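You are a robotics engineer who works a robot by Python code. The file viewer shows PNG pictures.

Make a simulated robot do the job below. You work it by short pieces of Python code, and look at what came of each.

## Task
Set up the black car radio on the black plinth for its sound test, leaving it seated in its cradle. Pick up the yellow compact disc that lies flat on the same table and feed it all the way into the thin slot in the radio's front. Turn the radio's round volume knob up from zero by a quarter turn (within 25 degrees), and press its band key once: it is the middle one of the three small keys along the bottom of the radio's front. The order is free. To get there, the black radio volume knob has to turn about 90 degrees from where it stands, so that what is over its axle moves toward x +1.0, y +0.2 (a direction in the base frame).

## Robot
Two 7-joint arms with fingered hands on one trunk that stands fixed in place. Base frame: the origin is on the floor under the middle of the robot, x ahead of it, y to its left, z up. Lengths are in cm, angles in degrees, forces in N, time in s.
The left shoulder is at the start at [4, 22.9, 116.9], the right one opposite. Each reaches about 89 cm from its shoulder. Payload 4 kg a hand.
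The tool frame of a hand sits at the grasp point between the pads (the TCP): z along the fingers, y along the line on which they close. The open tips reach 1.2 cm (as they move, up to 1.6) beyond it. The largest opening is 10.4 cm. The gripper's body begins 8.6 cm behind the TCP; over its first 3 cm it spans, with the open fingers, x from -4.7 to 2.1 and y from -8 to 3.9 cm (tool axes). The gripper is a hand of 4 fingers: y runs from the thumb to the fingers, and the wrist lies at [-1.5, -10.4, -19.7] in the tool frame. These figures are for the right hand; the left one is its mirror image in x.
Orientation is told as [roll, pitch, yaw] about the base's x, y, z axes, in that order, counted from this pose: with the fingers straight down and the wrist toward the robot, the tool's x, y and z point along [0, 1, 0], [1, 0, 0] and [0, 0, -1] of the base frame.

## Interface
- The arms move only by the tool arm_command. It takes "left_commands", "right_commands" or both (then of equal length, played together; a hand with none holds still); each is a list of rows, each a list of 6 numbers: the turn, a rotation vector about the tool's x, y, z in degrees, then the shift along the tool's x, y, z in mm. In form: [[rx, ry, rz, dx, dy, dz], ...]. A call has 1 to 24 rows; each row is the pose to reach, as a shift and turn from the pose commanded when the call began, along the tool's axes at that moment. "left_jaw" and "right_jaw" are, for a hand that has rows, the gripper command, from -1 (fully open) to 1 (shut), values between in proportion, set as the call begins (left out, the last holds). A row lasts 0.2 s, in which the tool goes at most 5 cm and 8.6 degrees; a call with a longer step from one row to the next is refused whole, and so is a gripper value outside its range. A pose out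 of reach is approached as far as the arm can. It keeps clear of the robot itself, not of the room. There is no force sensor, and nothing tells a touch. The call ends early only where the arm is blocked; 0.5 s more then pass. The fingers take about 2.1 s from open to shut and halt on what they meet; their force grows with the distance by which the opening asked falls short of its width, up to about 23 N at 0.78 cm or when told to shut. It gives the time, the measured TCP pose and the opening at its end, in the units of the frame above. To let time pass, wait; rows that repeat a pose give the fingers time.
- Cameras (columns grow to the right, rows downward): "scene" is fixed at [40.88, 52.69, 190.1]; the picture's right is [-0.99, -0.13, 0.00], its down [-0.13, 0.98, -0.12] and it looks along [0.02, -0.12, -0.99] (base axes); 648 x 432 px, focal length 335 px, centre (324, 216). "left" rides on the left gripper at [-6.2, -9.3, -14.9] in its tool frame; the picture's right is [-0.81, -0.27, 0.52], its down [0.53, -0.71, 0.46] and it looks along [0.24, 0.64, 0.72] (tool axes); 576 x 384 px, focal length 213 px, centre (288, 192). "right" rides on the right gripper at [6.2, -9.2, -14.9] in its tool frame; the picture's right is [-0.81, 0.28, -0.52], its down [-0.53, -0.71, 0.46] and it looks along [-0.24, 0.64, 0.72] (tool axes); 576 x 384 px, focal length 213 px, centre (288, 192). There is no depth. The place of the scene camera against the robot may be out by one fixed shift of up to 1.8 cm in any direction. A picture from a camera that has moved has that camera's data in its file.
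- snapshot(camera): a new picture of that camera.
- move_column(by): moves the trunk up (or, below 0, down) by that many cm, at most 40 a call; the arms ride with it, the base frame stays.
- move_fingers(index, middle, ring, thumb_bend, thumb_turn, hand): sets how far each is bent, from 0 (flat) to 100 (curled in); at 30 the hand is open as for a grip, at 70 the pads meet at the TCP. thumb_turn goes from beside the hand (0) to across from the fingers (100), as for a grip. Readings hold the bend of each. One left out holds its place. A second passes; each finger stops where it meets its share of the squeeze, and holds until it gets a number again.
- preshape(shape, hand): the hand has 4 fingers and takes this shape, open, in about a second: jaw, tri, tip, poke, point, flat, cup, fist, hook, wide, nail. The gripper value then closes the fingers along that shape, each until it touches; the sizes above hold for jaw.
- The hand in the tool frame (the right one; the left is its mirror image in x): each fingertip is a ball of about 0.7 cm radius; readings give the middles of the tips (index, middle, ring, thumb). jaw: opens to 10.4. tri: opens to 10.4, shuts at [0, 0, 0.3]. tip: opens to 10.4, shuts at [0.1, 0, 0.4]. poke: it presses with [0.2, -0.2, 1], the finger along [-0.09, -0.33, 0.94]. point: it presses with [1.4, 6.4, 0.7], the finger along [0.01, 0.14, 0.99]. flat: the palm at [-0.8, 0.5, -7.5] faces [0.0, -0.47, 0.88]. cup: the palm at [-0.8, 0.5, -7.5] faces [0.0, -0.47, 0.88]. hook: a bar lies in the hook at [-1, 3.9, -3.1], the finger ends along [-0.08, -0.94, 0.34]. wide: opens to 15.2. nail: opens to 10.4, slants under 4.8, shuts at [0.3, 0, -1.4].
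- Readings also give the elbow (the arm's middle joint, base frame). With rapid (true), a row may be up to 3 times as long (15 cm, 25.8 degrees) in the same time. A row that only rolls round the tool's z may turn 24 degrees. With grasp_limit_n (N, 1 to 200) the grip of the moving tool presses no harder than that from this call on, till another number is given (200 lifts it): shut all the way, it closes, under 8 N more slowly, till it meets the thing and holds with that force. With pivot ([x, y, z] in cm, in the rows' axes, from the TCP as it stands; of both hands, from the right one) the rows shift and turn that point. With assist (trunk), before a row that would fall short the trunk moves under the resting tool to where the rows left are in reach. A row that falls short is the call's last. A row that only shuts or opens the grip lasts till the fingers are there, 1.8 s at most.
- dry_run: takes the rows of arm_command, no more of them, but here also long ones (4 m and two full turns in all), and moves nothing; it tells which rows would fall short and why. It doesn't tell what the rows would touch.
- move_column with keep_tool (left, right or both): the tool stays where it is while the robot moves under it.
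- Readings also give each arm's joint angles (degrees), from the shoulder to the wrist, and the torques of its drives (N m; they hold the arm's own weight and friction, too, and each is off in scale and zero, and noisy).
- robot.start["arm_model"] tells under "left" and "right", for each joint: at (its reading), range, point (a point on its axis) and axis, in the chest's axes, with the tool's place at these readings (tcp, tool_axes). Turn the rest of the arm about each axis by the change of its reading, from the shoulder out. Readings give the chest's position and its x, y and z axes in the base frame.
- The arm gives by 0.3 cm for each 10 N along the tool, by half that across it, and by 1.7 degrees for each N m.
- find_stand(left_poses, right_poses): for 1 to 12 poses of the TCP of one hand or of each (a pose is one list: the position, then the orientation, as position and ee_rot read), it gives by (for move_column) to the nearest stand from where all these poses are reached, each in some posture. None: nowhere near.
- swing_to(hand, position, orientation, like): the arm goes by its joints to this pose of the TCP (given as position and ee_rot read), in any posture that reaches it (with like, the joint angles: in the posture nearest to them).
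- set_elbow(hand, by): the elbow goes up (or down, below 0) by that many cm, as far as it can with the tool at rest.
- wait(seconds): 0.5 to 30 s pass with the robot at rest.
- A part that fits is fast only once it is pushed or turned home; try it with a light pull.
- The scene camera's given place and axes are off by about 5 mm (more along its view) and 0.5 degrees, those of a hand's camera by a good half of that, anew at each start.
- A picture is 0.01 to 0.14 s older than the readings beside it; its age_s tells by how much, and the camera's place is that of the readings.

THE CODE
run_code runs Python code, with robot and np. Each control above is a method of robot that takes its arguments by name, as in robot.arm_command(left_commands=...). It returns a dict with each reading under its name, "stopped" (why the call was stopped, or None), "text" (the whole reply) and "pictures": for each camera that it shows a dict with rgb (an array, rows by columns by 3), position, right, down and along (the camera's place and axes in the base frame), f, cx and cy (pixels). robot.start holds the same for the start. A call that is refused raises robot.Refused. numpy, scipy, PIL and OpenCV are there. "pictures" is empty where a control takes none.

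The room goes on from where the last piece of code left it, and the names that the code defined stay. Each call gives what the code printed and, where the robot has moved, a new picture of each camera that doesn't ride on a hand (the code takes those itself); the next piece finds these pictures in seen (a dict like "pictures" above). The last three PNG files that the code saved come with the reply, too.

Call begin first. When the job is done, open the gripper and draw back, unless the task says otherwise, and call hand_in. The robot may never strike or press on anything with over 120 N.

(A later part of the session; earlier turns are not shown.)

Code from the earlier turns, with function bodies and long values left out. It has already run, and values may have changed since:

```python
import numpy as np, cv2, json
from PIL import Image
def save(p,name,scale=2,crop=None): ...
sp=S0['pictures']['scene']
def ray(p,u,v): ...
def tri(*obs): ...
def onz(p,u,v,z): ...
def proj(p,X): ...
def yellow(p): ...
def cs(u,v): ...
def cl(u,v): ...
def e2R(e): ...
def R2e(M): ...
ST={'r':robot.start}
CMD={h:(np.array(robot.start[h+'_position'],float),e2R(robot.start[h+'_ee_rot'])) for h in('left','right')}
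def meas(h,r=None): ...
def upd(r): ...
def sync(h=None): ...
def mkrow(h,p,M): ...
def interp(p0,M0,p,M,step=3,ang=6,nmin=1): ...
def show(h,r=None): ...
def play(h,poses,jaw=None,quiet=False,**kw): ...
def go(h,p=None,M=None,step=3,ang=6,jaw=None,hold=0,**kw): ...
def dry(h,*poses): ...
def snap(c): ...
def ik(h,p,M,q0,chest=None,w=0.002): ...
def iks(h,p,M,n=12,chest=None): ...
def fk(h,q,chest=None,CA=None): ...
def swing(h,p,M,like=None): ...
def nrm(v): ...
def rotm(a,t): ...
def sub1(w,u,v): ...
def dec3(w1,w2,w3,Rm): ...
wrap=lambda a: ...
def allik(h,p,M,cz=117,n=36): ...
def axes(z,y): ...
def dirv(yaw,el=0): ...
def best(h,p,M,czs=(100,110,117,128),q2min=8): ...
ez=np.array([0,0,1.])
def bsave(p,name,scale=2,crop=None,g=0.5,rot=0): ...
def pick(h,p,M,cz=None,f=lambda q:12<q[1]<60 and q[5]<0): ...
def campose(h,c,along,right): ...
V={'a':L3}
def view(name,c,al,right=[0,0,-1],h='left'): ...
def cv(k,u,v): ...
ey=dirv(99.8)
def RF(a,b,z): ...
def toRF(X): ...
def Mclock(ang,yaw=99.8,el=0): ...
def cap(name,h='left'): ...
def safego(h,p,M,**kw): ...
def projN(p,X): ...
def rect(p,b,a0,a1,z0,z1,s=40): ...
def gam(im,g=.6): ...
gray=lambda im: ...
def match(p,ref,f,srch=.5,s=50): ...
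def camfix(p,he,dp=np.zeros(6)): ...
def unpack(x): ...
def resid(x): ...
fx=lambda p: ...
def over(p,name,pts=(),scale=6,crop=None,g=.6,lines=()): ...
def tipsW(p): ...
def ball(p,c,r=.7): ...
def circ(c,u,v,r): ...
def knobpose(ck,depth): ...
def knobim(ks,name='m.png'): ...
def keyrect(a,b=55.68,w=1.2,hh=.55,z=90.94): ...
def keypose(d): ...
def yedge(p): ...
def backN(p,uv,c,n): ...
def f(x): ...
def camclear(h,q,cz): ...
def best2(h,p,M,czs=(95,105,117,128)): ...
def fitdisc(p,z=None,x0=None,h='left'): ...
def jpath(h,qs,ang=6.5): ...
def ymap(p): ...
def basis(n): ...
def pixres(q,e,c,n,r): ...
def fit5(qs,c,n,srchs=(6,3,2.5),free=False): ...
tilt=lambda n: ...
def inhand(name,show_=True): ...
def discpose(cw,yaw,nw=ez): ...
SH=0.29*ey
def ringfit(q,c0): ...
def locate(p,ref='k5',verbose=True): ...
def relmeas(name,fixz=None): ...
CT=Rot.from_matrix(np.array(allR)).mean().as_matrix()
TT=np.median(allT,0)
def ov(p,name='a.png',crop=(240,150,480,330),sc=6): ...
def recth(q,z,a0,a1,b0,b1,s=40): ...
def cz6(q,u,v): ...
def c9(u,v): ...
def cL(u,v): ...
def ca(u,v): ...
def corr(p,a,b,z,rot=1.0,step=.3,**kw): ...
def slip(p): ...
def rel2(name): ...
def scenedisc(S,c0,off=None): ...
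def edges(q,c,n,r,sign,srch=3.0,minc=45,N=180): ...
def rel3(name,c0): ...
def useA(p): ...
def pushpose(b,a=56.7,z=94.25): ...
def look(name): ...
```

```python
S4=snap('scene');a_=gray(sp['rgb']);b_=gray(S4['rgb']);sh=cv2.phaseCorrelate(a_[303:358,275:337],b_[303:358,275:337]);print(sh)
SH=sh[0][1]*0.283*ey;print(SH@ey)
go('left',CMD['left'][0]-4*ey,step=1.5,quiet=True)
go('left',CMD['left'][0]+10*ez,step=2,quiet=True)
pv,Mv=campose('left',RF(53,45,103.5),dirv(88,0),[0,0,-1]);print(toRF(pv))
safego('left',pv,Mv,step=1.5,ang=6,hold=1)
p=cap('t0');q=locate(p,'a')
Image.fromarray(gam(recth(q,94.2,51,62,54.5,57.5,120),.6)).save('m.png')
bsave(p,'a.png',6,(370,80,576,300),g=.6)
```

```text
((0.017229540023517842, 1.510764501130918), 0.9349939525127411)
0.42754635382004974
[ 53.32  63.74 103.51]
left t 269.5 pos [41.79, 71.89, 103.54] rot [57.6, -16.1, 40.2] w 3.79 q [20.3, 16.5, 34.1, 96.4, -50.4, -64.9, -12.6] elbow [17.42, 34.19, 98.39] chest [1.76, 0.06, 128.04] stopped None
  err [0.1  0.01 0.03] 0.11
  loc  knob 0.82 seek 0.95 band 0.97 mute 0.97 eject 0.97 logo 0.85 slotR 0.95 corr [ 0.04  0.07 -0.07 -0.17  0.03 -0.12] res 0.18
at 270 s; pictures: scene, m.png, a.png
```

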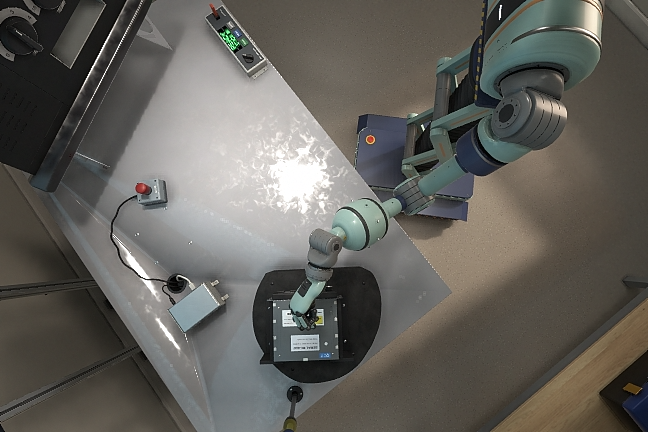

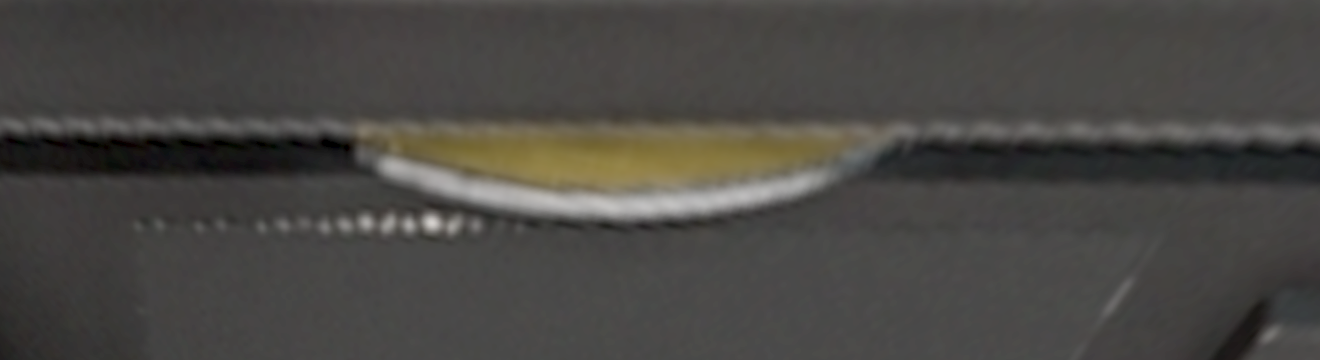

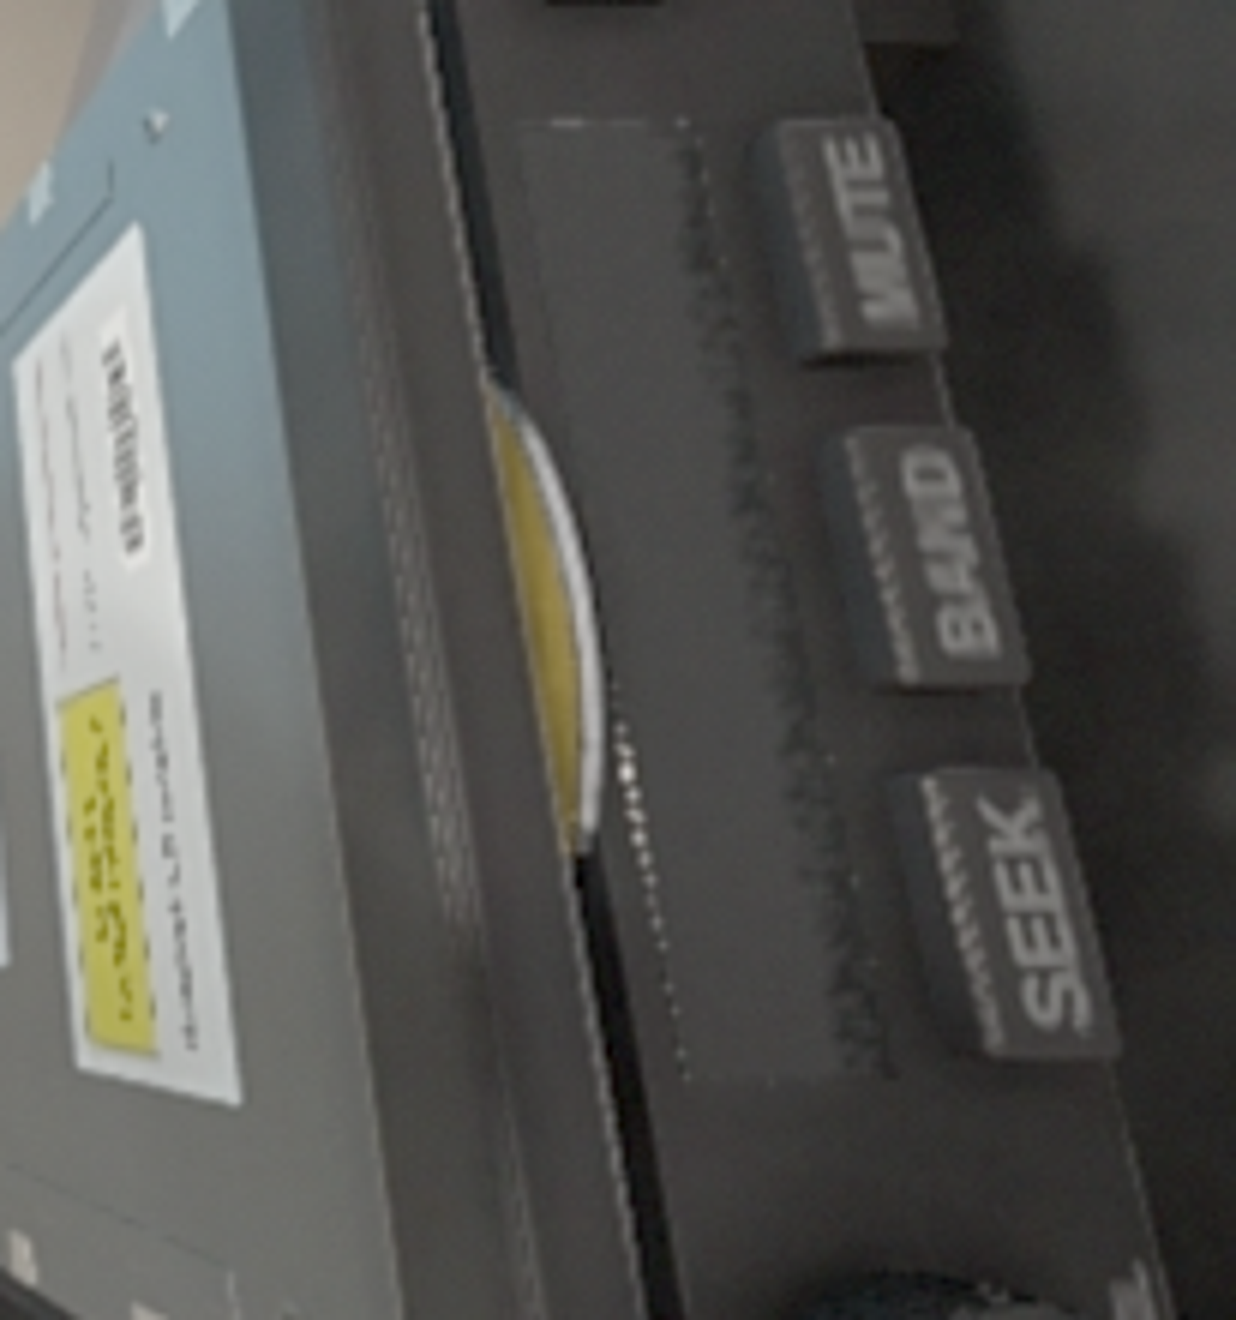

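```python
go('left',CMD['left'][0]-14*ey,step=2,quiet=True)
Mk=Mclock(88,70,0)
safego('left',RF(57,49,102),Mk,step=2,ang=6,quiet=True)
TIP=np.array([-0.2,0.3,0.4])
safego('left',*pushpose(51,56.15,94.2),step=1.5)
go('left',*pushpose(54.6,56.15,94.2),step=.5,quiet=True)
def look(name,ref='k5'):
    p=cap(name);q=locate(p,ref,False);Mt=np.c_[q['right'],q['down'],q['along']]@CT.T;Pt=q['position']-Mt@TT
    t=Pt+Mt@TIP;S=snap('scene');p['S']=S;p['q']=q
    sh=cv2.phaseCorrelate(a_[303:358,275:337],gray(S['rgb'])[303:358,275:337])[0]
    print(name,'tip',toRF(t),'reading',p['tips'][0],'radio shift px',np.round(sh,2),'tq',ST['r']['left_joint torques'])
    over(q,'a.png',[t],7,(230,160,400,310),g=.55)
    bsave(S,'s.png',8,(255,250,355,375),g=.55);return p
p=look('u0')
```

```text
left t 276.1 pos [46.04, 59.96, 94.4] rot [90.1, -2.2, -19.9] w 3.79 q [-18.8, 28.0, 14.9, 103.0, -64.6, -26.7, 7.1] elbow [-2.88, 39.55, 98.8] chest [1.75, 0.08, 128.01] stopped None
  err [-0.11 -0.    0.01] 0.18
u0 tip [56.19 54.61 94.07] reading [-0.24, 0.39, 0.38] radio shift px [0.01 1.51] tq [3.17, 11.13, 4.9, 5.97, -0.35, -0.16, 0.07]
at 279 s; pictures: scene, a.png, s.png
```

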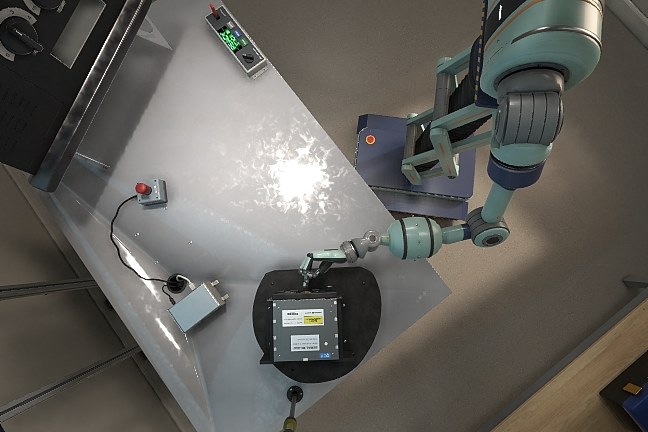

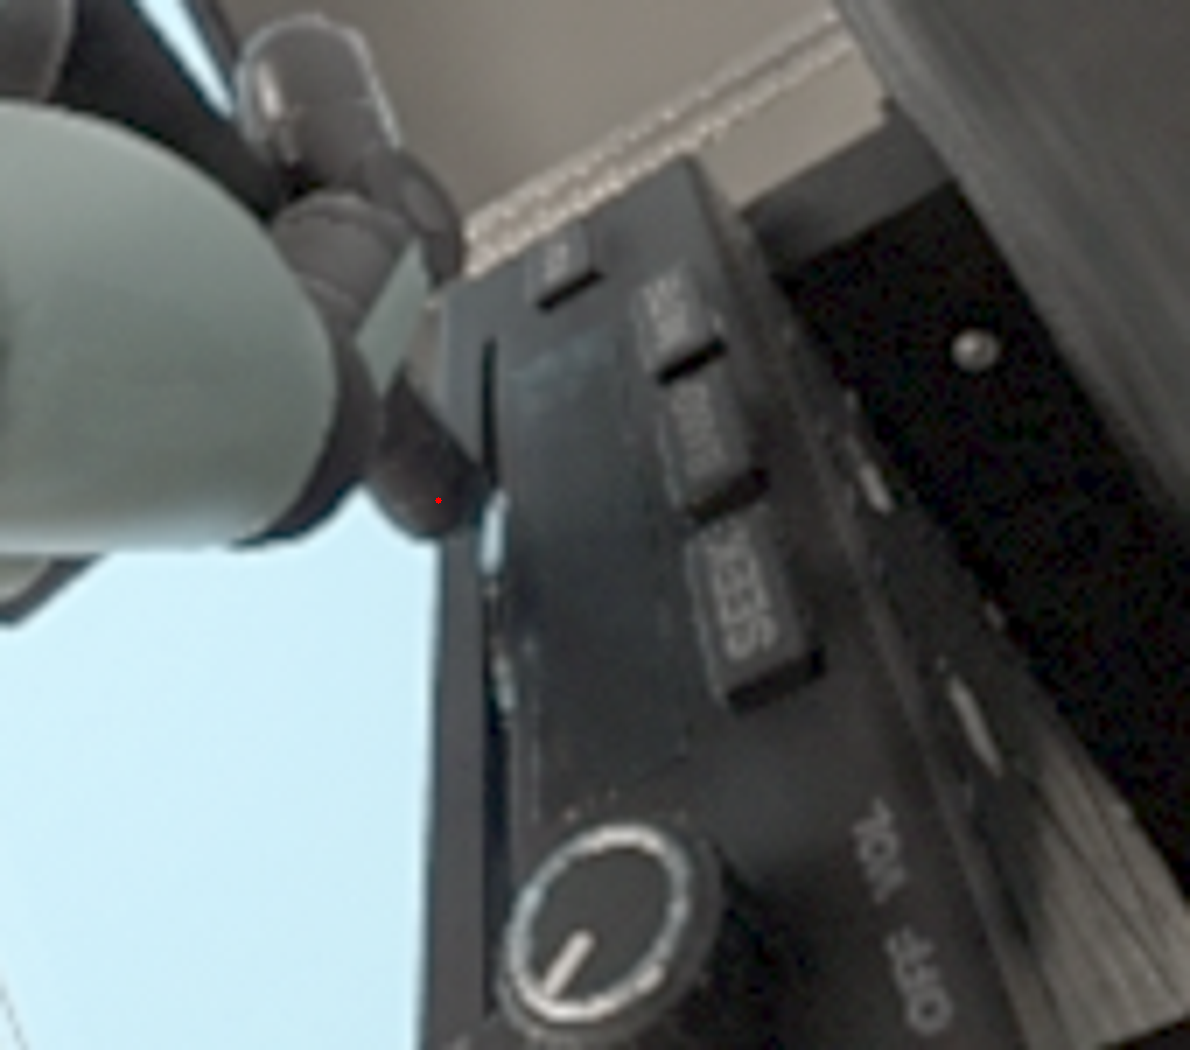

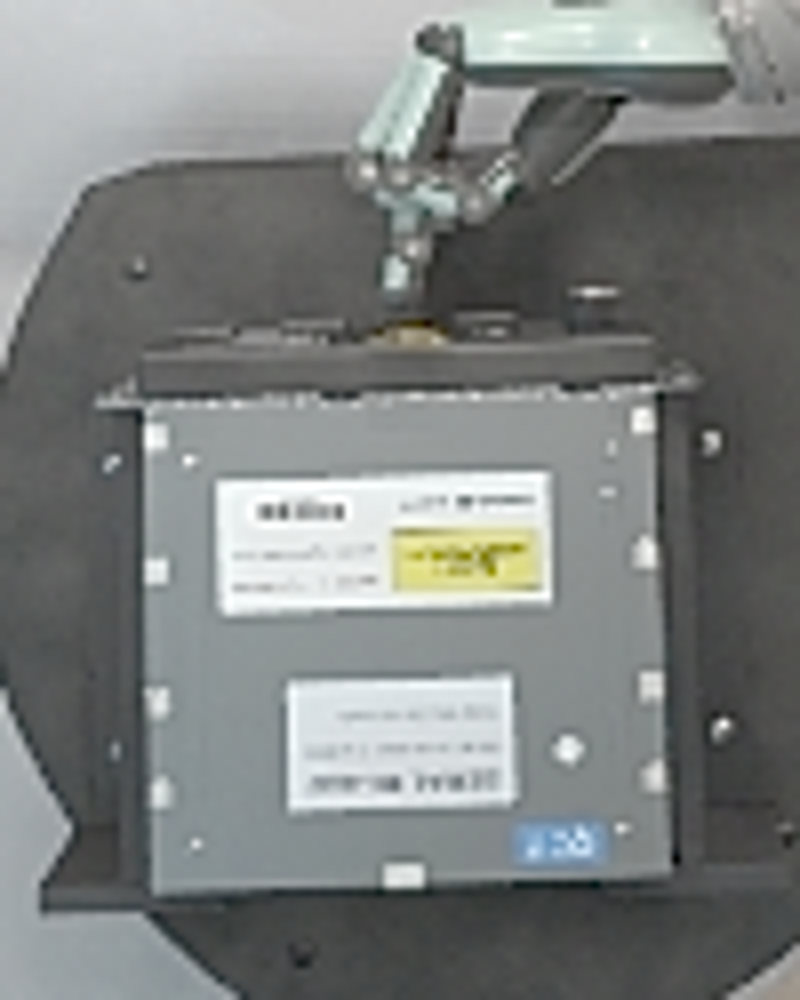

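```python
go('left',*pushpose(55.45,56.1,94.32),step=.2,quiet=True);p=look('u1')
go('left',*pushpose(55.8,56.1,94.32),step=.12,quiet=True);p=look('u2')
go('left',*pushpose(56.1,56.1,94.32),step=.12,quiet=True);robot.wait(seconds=2);p=look('u3');Image.open('a.png').save('b.png')
go('left',*pushpose(53.5,56.1,94.32),step=.4,quiet=True);p=look('u4')
```

```text
u1 tip [56.3  55.49 94.23] reading [-0.24, 0.39, 0.38] radio shift px [0.02 1.52] tq [3.07, 11.69, 4.78, 5.7, -0.29, -0.39, 0.06]
u2 tip [56.3  55.75 94.28] reading [-0.24, 0.39, 0.38] radio shift px [0.02 1.5 ] tq [2.59, 11.9, 6.05, 4.89, -0.24, -0.85, 0.03]
u3 tip [56.26 55.84 94.28] reading [-0.18, 0.41, 0.36] radio shift px [0.   1.52] tq [2.36, 12.5, 6.98, 4.48, -0.27, -1.16, -0.02]
u4 tip [56.15 53.56 94.25] reading [-0.18, 0.41, 0.36] radio shift px [-0.    1.54] tq [2.97, 11.0, 4.84, 6.06, -0.35, -0.17, 0.02]
at 287 s; pictures: scene, b.png, a.png, s.png
```

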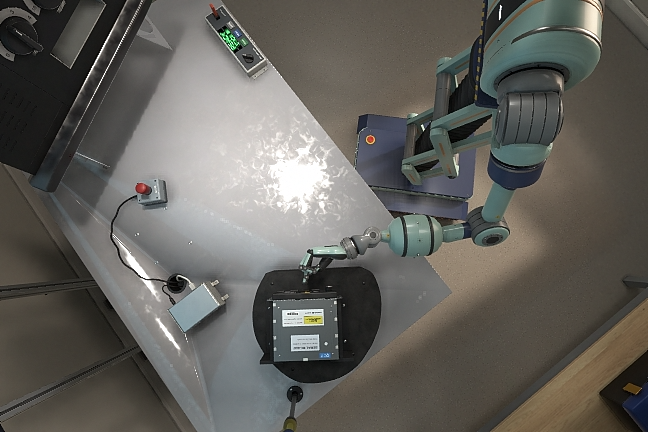

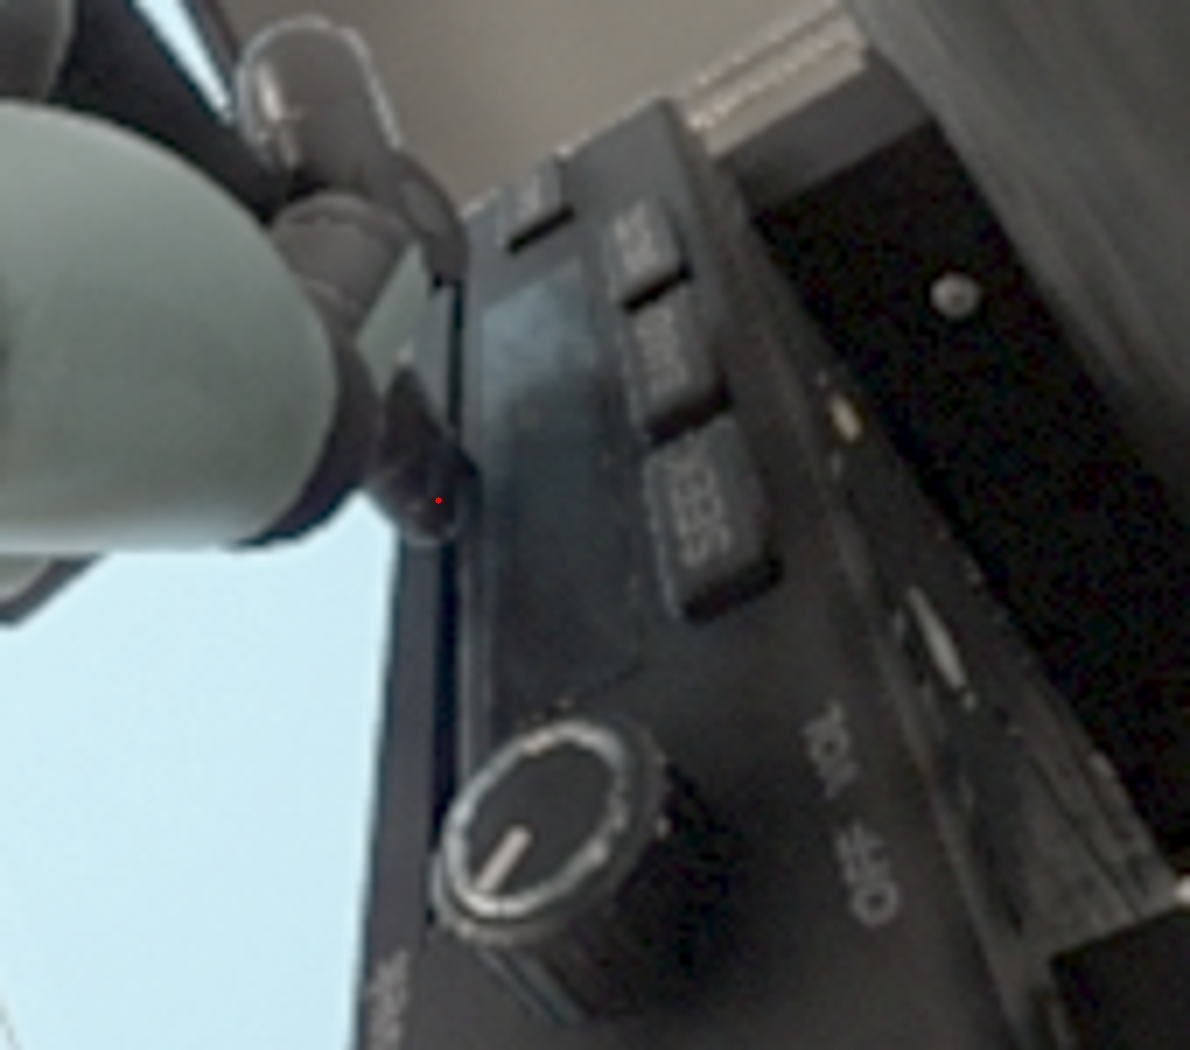

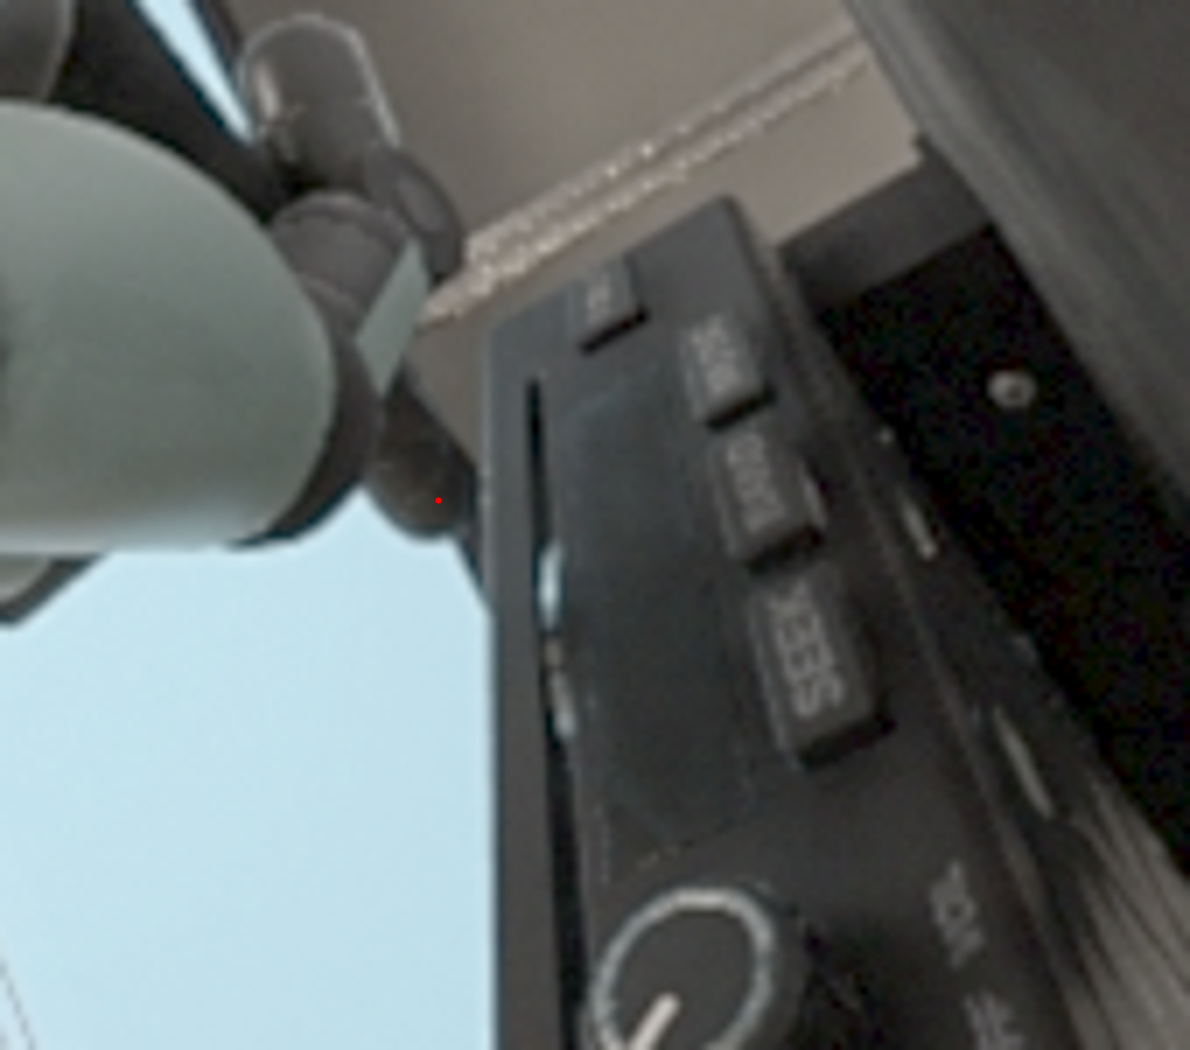

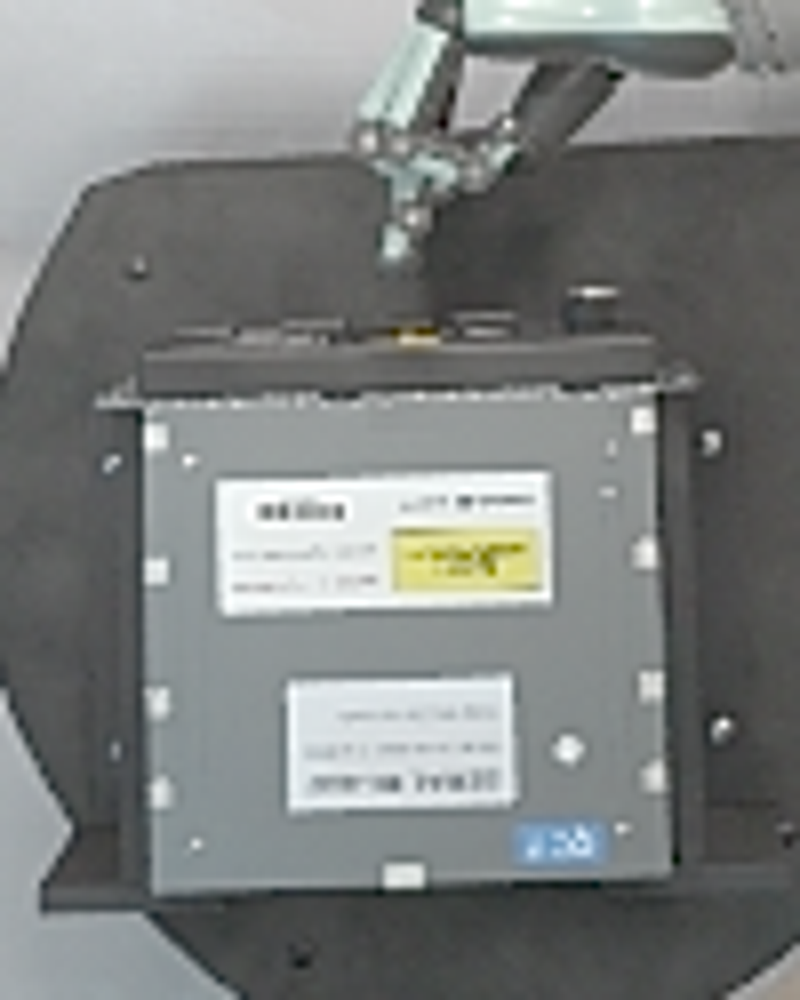

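```python
def topview(name):
    go('left',CMD['left'][0]-5*ey,step=1.5,quiet=True)
    go('left',CMD['left'][0]+10*ez,step=2,quiet=True)
    safego('left',pv,Mv,step=1.5,ang=6,hold=1,quiet=True)
    p=cap(name);p['q']=locate(p,'a');return p
V['t0']['q']=locate(V['t0'],'a')
p=topview('t1')
Image.fromarray(gam(np.vstack([recth(V[k]['q'],94.2,51,62,54.5,57.5,120) for k in('t0','t1')]),.6)).save('m.png')
Image.fromarray(gam(np.vstack([rect(V[k]['q'],56.13,51,62,93,95.3,110) for k in('u0','u1','u2','u3','u4')]),.55)).save('a.png')
```

```text
loc  knob 0.82 seek 0.95 band 0.97 mute 0.97 eject 0.97 logo 0.85 slotR 0.95 corr [ 0.04  0.07 -0.07 -0.17  0.03 -0.12] res 0.18
  loc  knob 0.84 seek 0.96 band 0.97 mute 0.97 eject 0.97 logo 0.86 slotR 0.91 corr [-0.02  0.05 -0.04 -0.11  0.05 -0.03] res 0.17
at 293 s; pictures: scene, m.png, a.png
```

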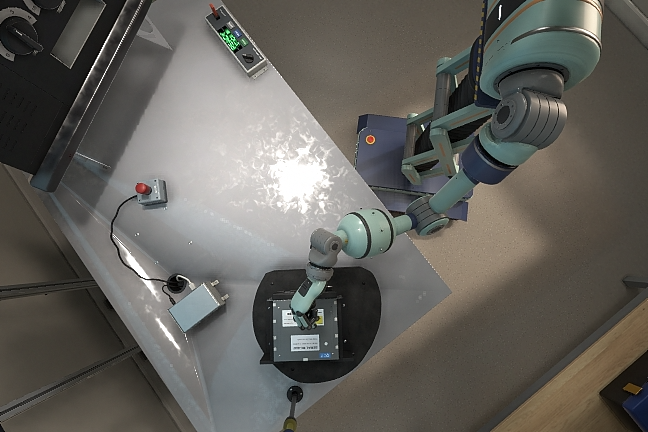

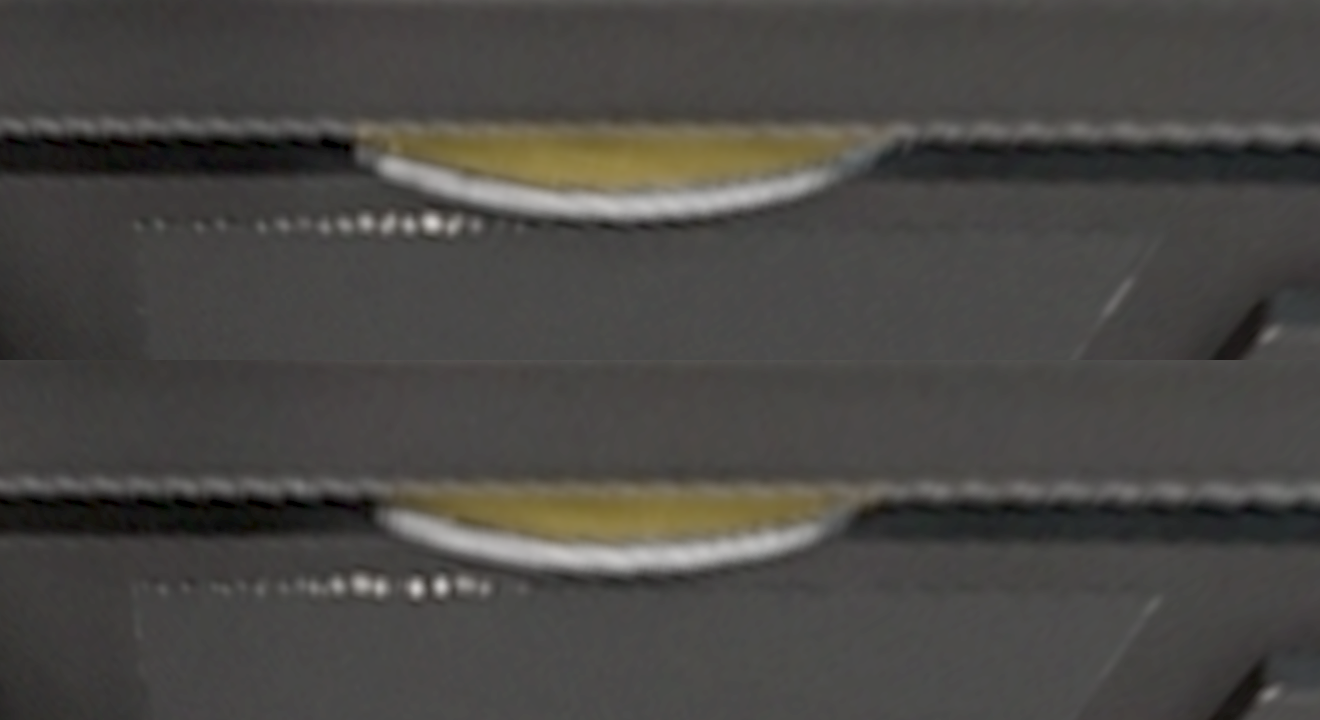

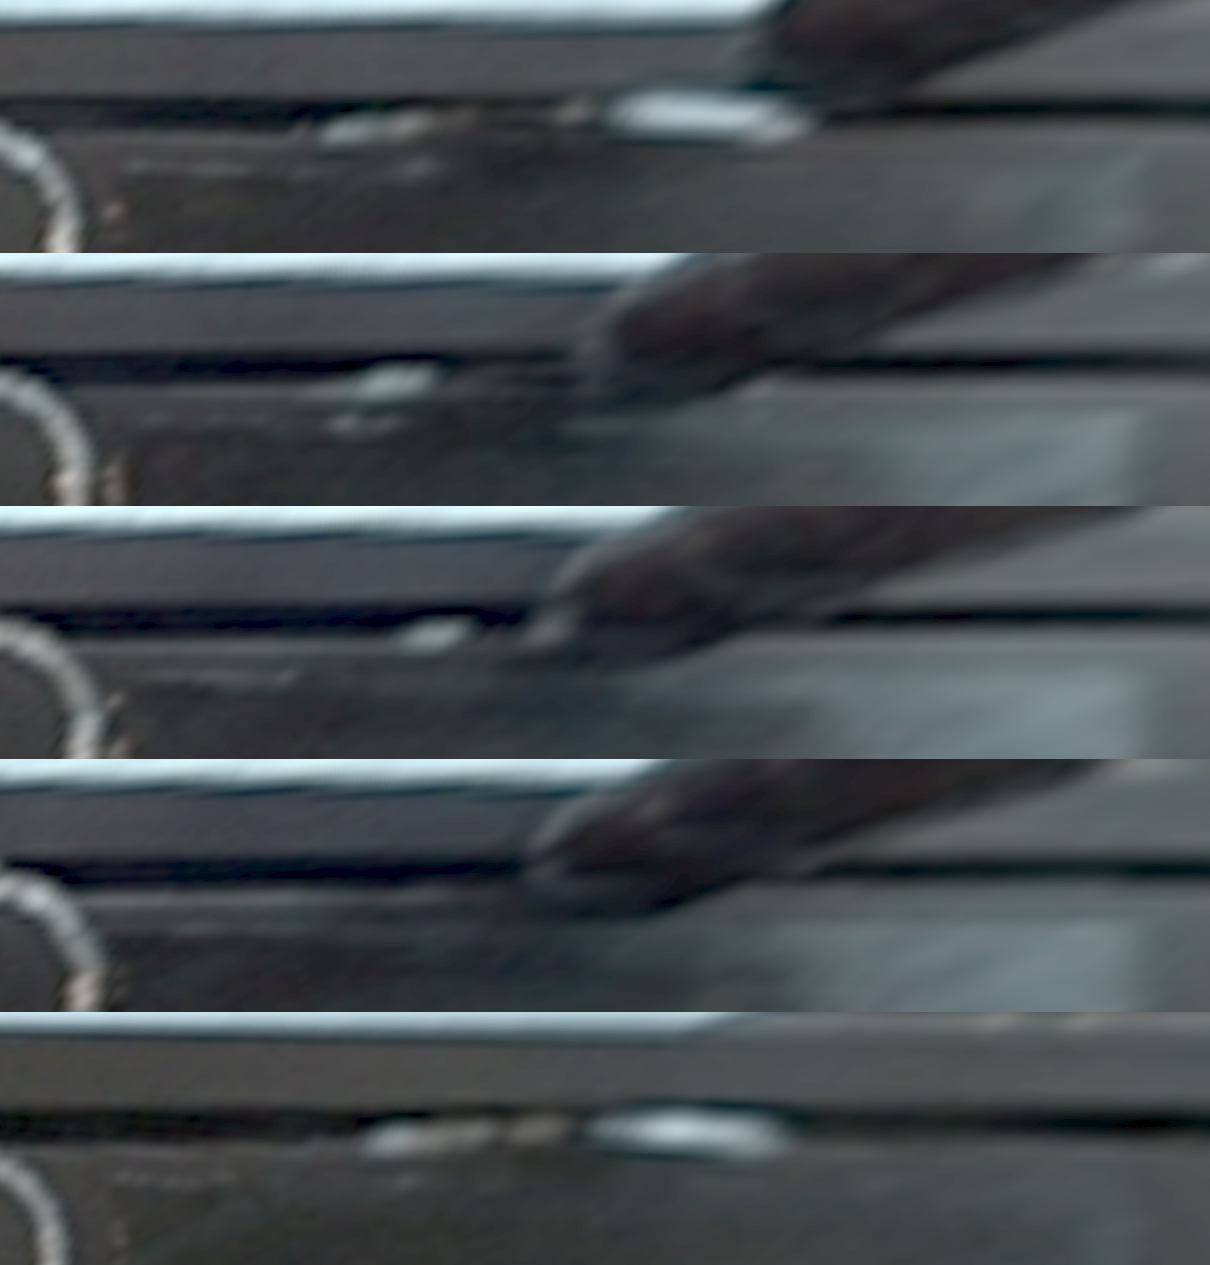

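```python
ks=['q1','q2','q3','q4','q5','q6','u0','u1','u2','u3','u4']
ims=[cv2.resize(gam(V[k]['S']['rgb'][276:300,286:324],.7),None,fx=10,fy=10,interpolation=cv2.INTER_CUBIC) for k in ks]
for im,k in zip(ims,ks):cv2.putText(im,k,(5,230),0,.7,(255,0,0),2)
ims.append(np.zeros_like(ims[0]))
Image.fromarray(np.vstack([np.hstack(ims[3*j:3*j+3]) for j in range(4)])).save('m.png')
for k in ks:
    y=ymap(V[k]['S'])[274:298,284:326];print(k,'yellow px',round(float(np.clip(y-10,0,None).sum()/110),1))
```

```text
q1 yellow px 145.4
q2 yellow px 168.7
q3 yellow px 28.7
q4 yellow px 0.0
q5 yellow px 0.0
q6 yellow px 2.3
u0 yellow px 2.4
u1 yellow px 0.7
u2 yellow px 0.0
u3 yellow px 0.0
u4 yellow px 2.1
at 293 s; pictures: m.png
```

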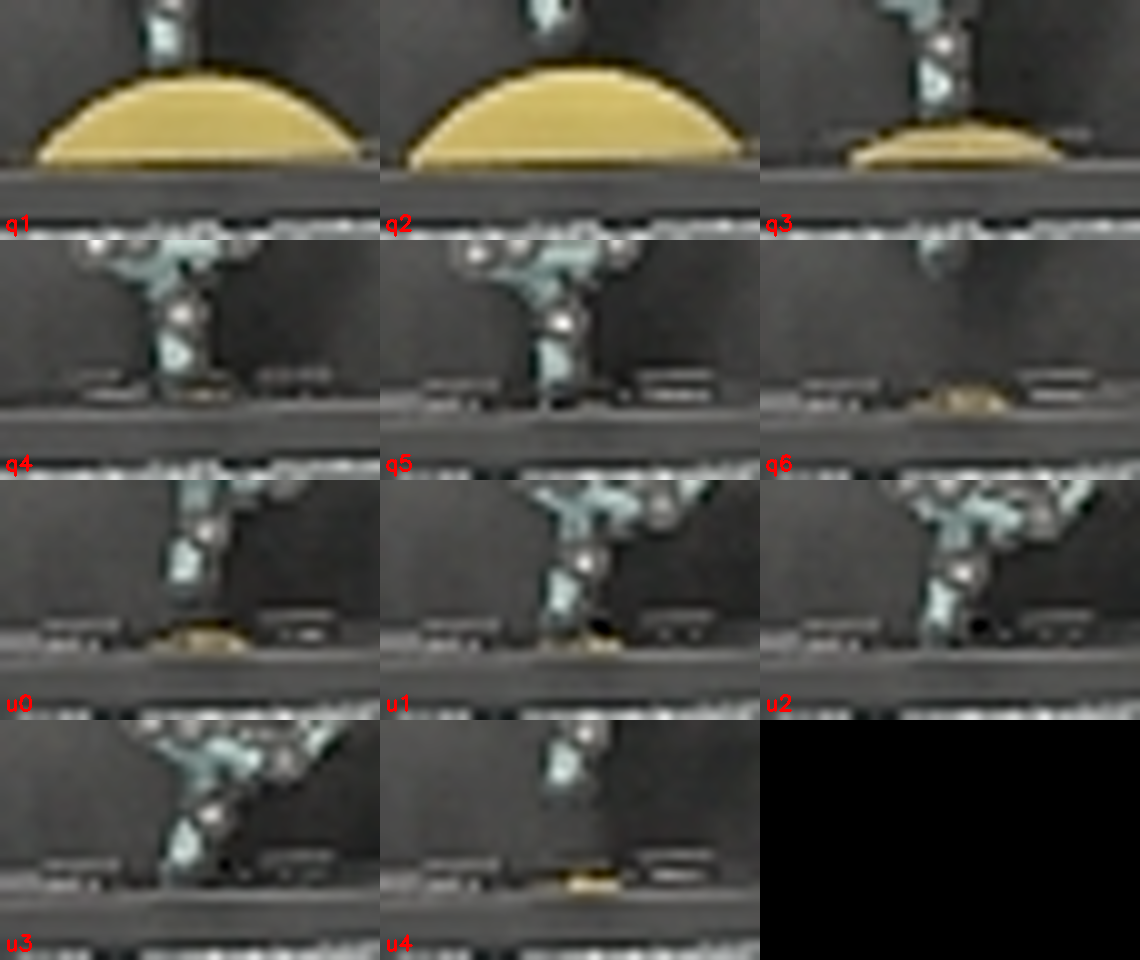

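```python
go('left',CMD['left'][0]-15*ey,step=2,quiet=True)
Mk=Mclock(0,97,-26)
best2('left',*pushpose(55.5,56.15,94.2),(128,))
safego('left',RF(56,48.5,102),Mk,step=2,ang=6,quiet=True)
safego('left',*pushpose(51,56.15,94.2),step=1.5)
go('left',*pushpose(54.3,56.15,94.2),step=.5,quiet=True)
def look(name,ref='k0'):
    p=cap(name);q=locate(p,ref,False);Mt=np.c_[q['right'],q['down'],q['along']]@CT.T;Pt=q['position']-Mt@TT
    t=Pt+Mt@TIP;S=snap('scene');p['S']=S;p['q']=q;p['tip']=toRF(t)
    sh=cv2.phaseCorrelate(a_[303:358,275:337],gray(S['rgb'])[303:358,275:337])[0]
    print(name,'tip',toRF(t),'reading',p['tips'][0],'radio shift px',np.round(sh,2),'tq',ST['r']['left_joint torques'])
    over(q,'a.png',[t],8,(235,165,375,295),g=.55)
    bsave(S,'s.png',8,(255,250,355,375),g=.55);return p
p=look('w0')
```

```text
128 35 [ 16.  14.  14.  71. -91. -80.  92.] el [17. 32. 97.] wr [47. 42. 93.] cam [-8.5  3.5]
left t 299.7 pos [46.39, 59.74, 94.08] rot [0.1, -64.2, 96.8] w 3.77 q [14.7, 13.5, 6.9, 74.1, -90.1, -86.8, 90.7] elbow [15.33, 31.0, 96.33] chest [1.65, 0.07, 128.05] stopped None
  err [-0.05  0.02 -0.03] 0.23
w0 tip [56.29 54.17 94.15] reading [-0.18, 0.41, 0.36] radio shift px [0.02 1.53] tq [10.87, 7.71, 1.08, 6.34, -0.91, -0.06, 0.05]
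at 302 s; pictures: scene, a.png, s.png
```

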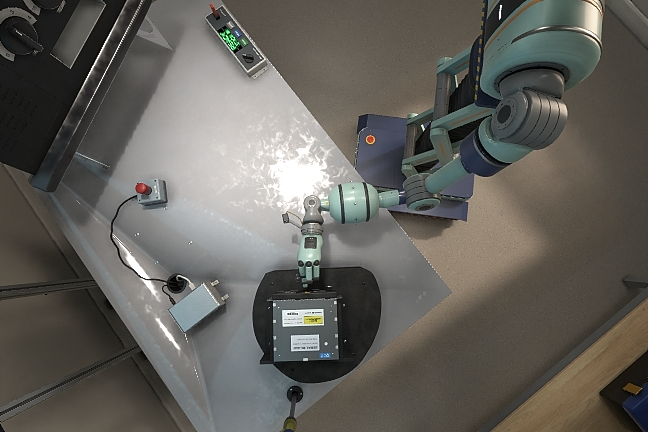

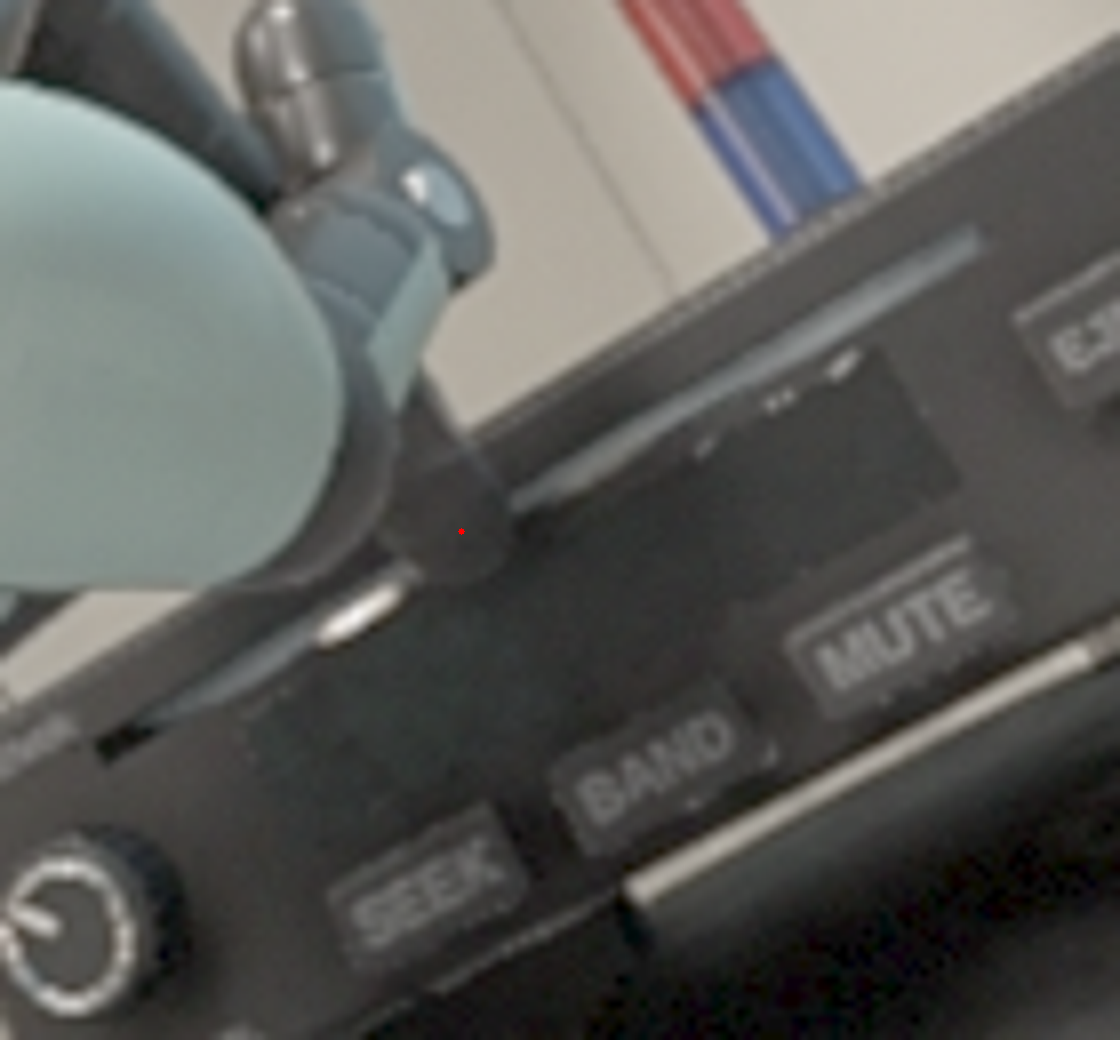

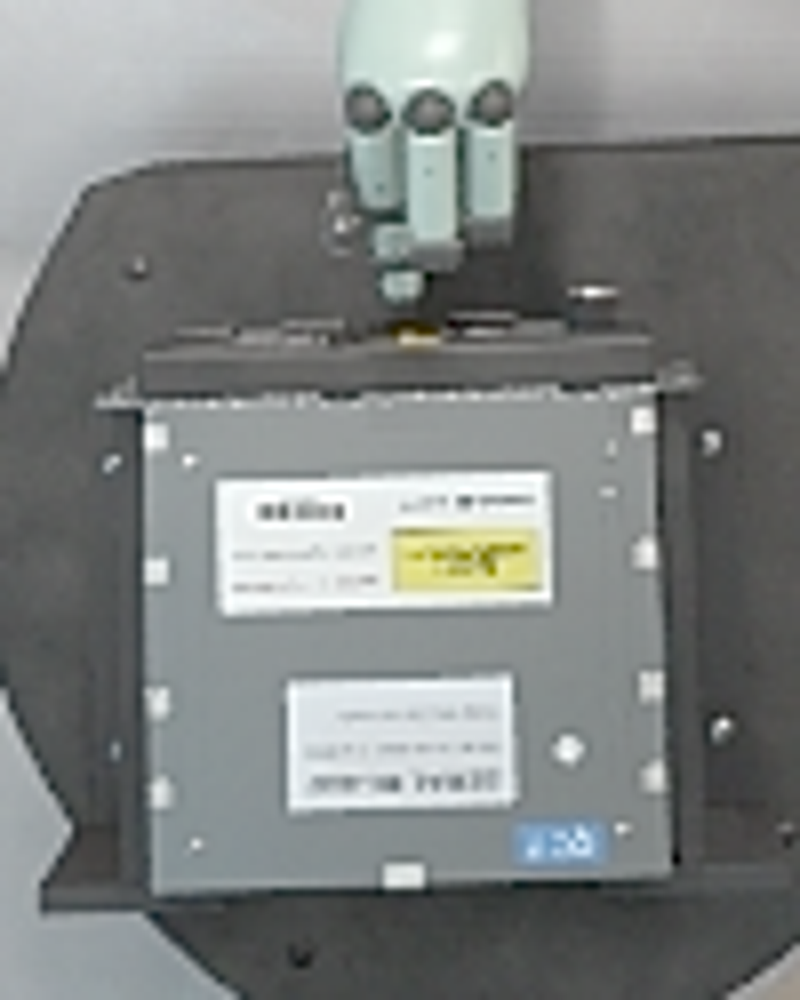

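```python
ims=[]
for k,b in(('w1',55.2),('w2',55.6),('w3',56.0),('w4',53.8)):
    go('left',*pushpose(b,56.05,94.27),step=.15 if b>55 else .3,quiet=True);p=look(k)
    ims.append(cv2.resize(gam(p['rgb'][205:260,255:335],.55),None,fx=8,fy=8,interpolation=cv2.INTER_CUBIC))
Image.fromarray(np.vstack([np.hstack(ims[:2]),np.hstack(ims[2:])])).save('m.png')
```

```text
w1 tip [56.25 55.06 94.12] reading [-0.18, 0.41, 0.36] radio shift px [0.01 1.53] tq [10.69, 8.53, 1.01, 6.38, -0.9, -0.1, 0.08]
w2 tip [56.25 55.31 94.13] reading [-0.21, 0.27, 0.42] radio shift px [0.01 1.52] tq [10.42, 10.02, 2.19, 5.52, -0.67, -0.16, 0.06]
w3 tip [56.22 55.41 94.24] reading [-0.15, 0.19, 0.39] radio shift px [0.02 1.53] tq [9.62, 11.19, 3.51, 5.36, -0.59, -0.51, 0.01]
w4 tip [56.27 53.67 94.06] reading [-0.21, 0.39, 0.42] radio shift px [0.02 1.55] tq [10.52, 7.95, 1.2, 6.39, -0.91, -0.08, 0.09]
at 309 s; pictures: scene, a.png, s.png, m.png
```

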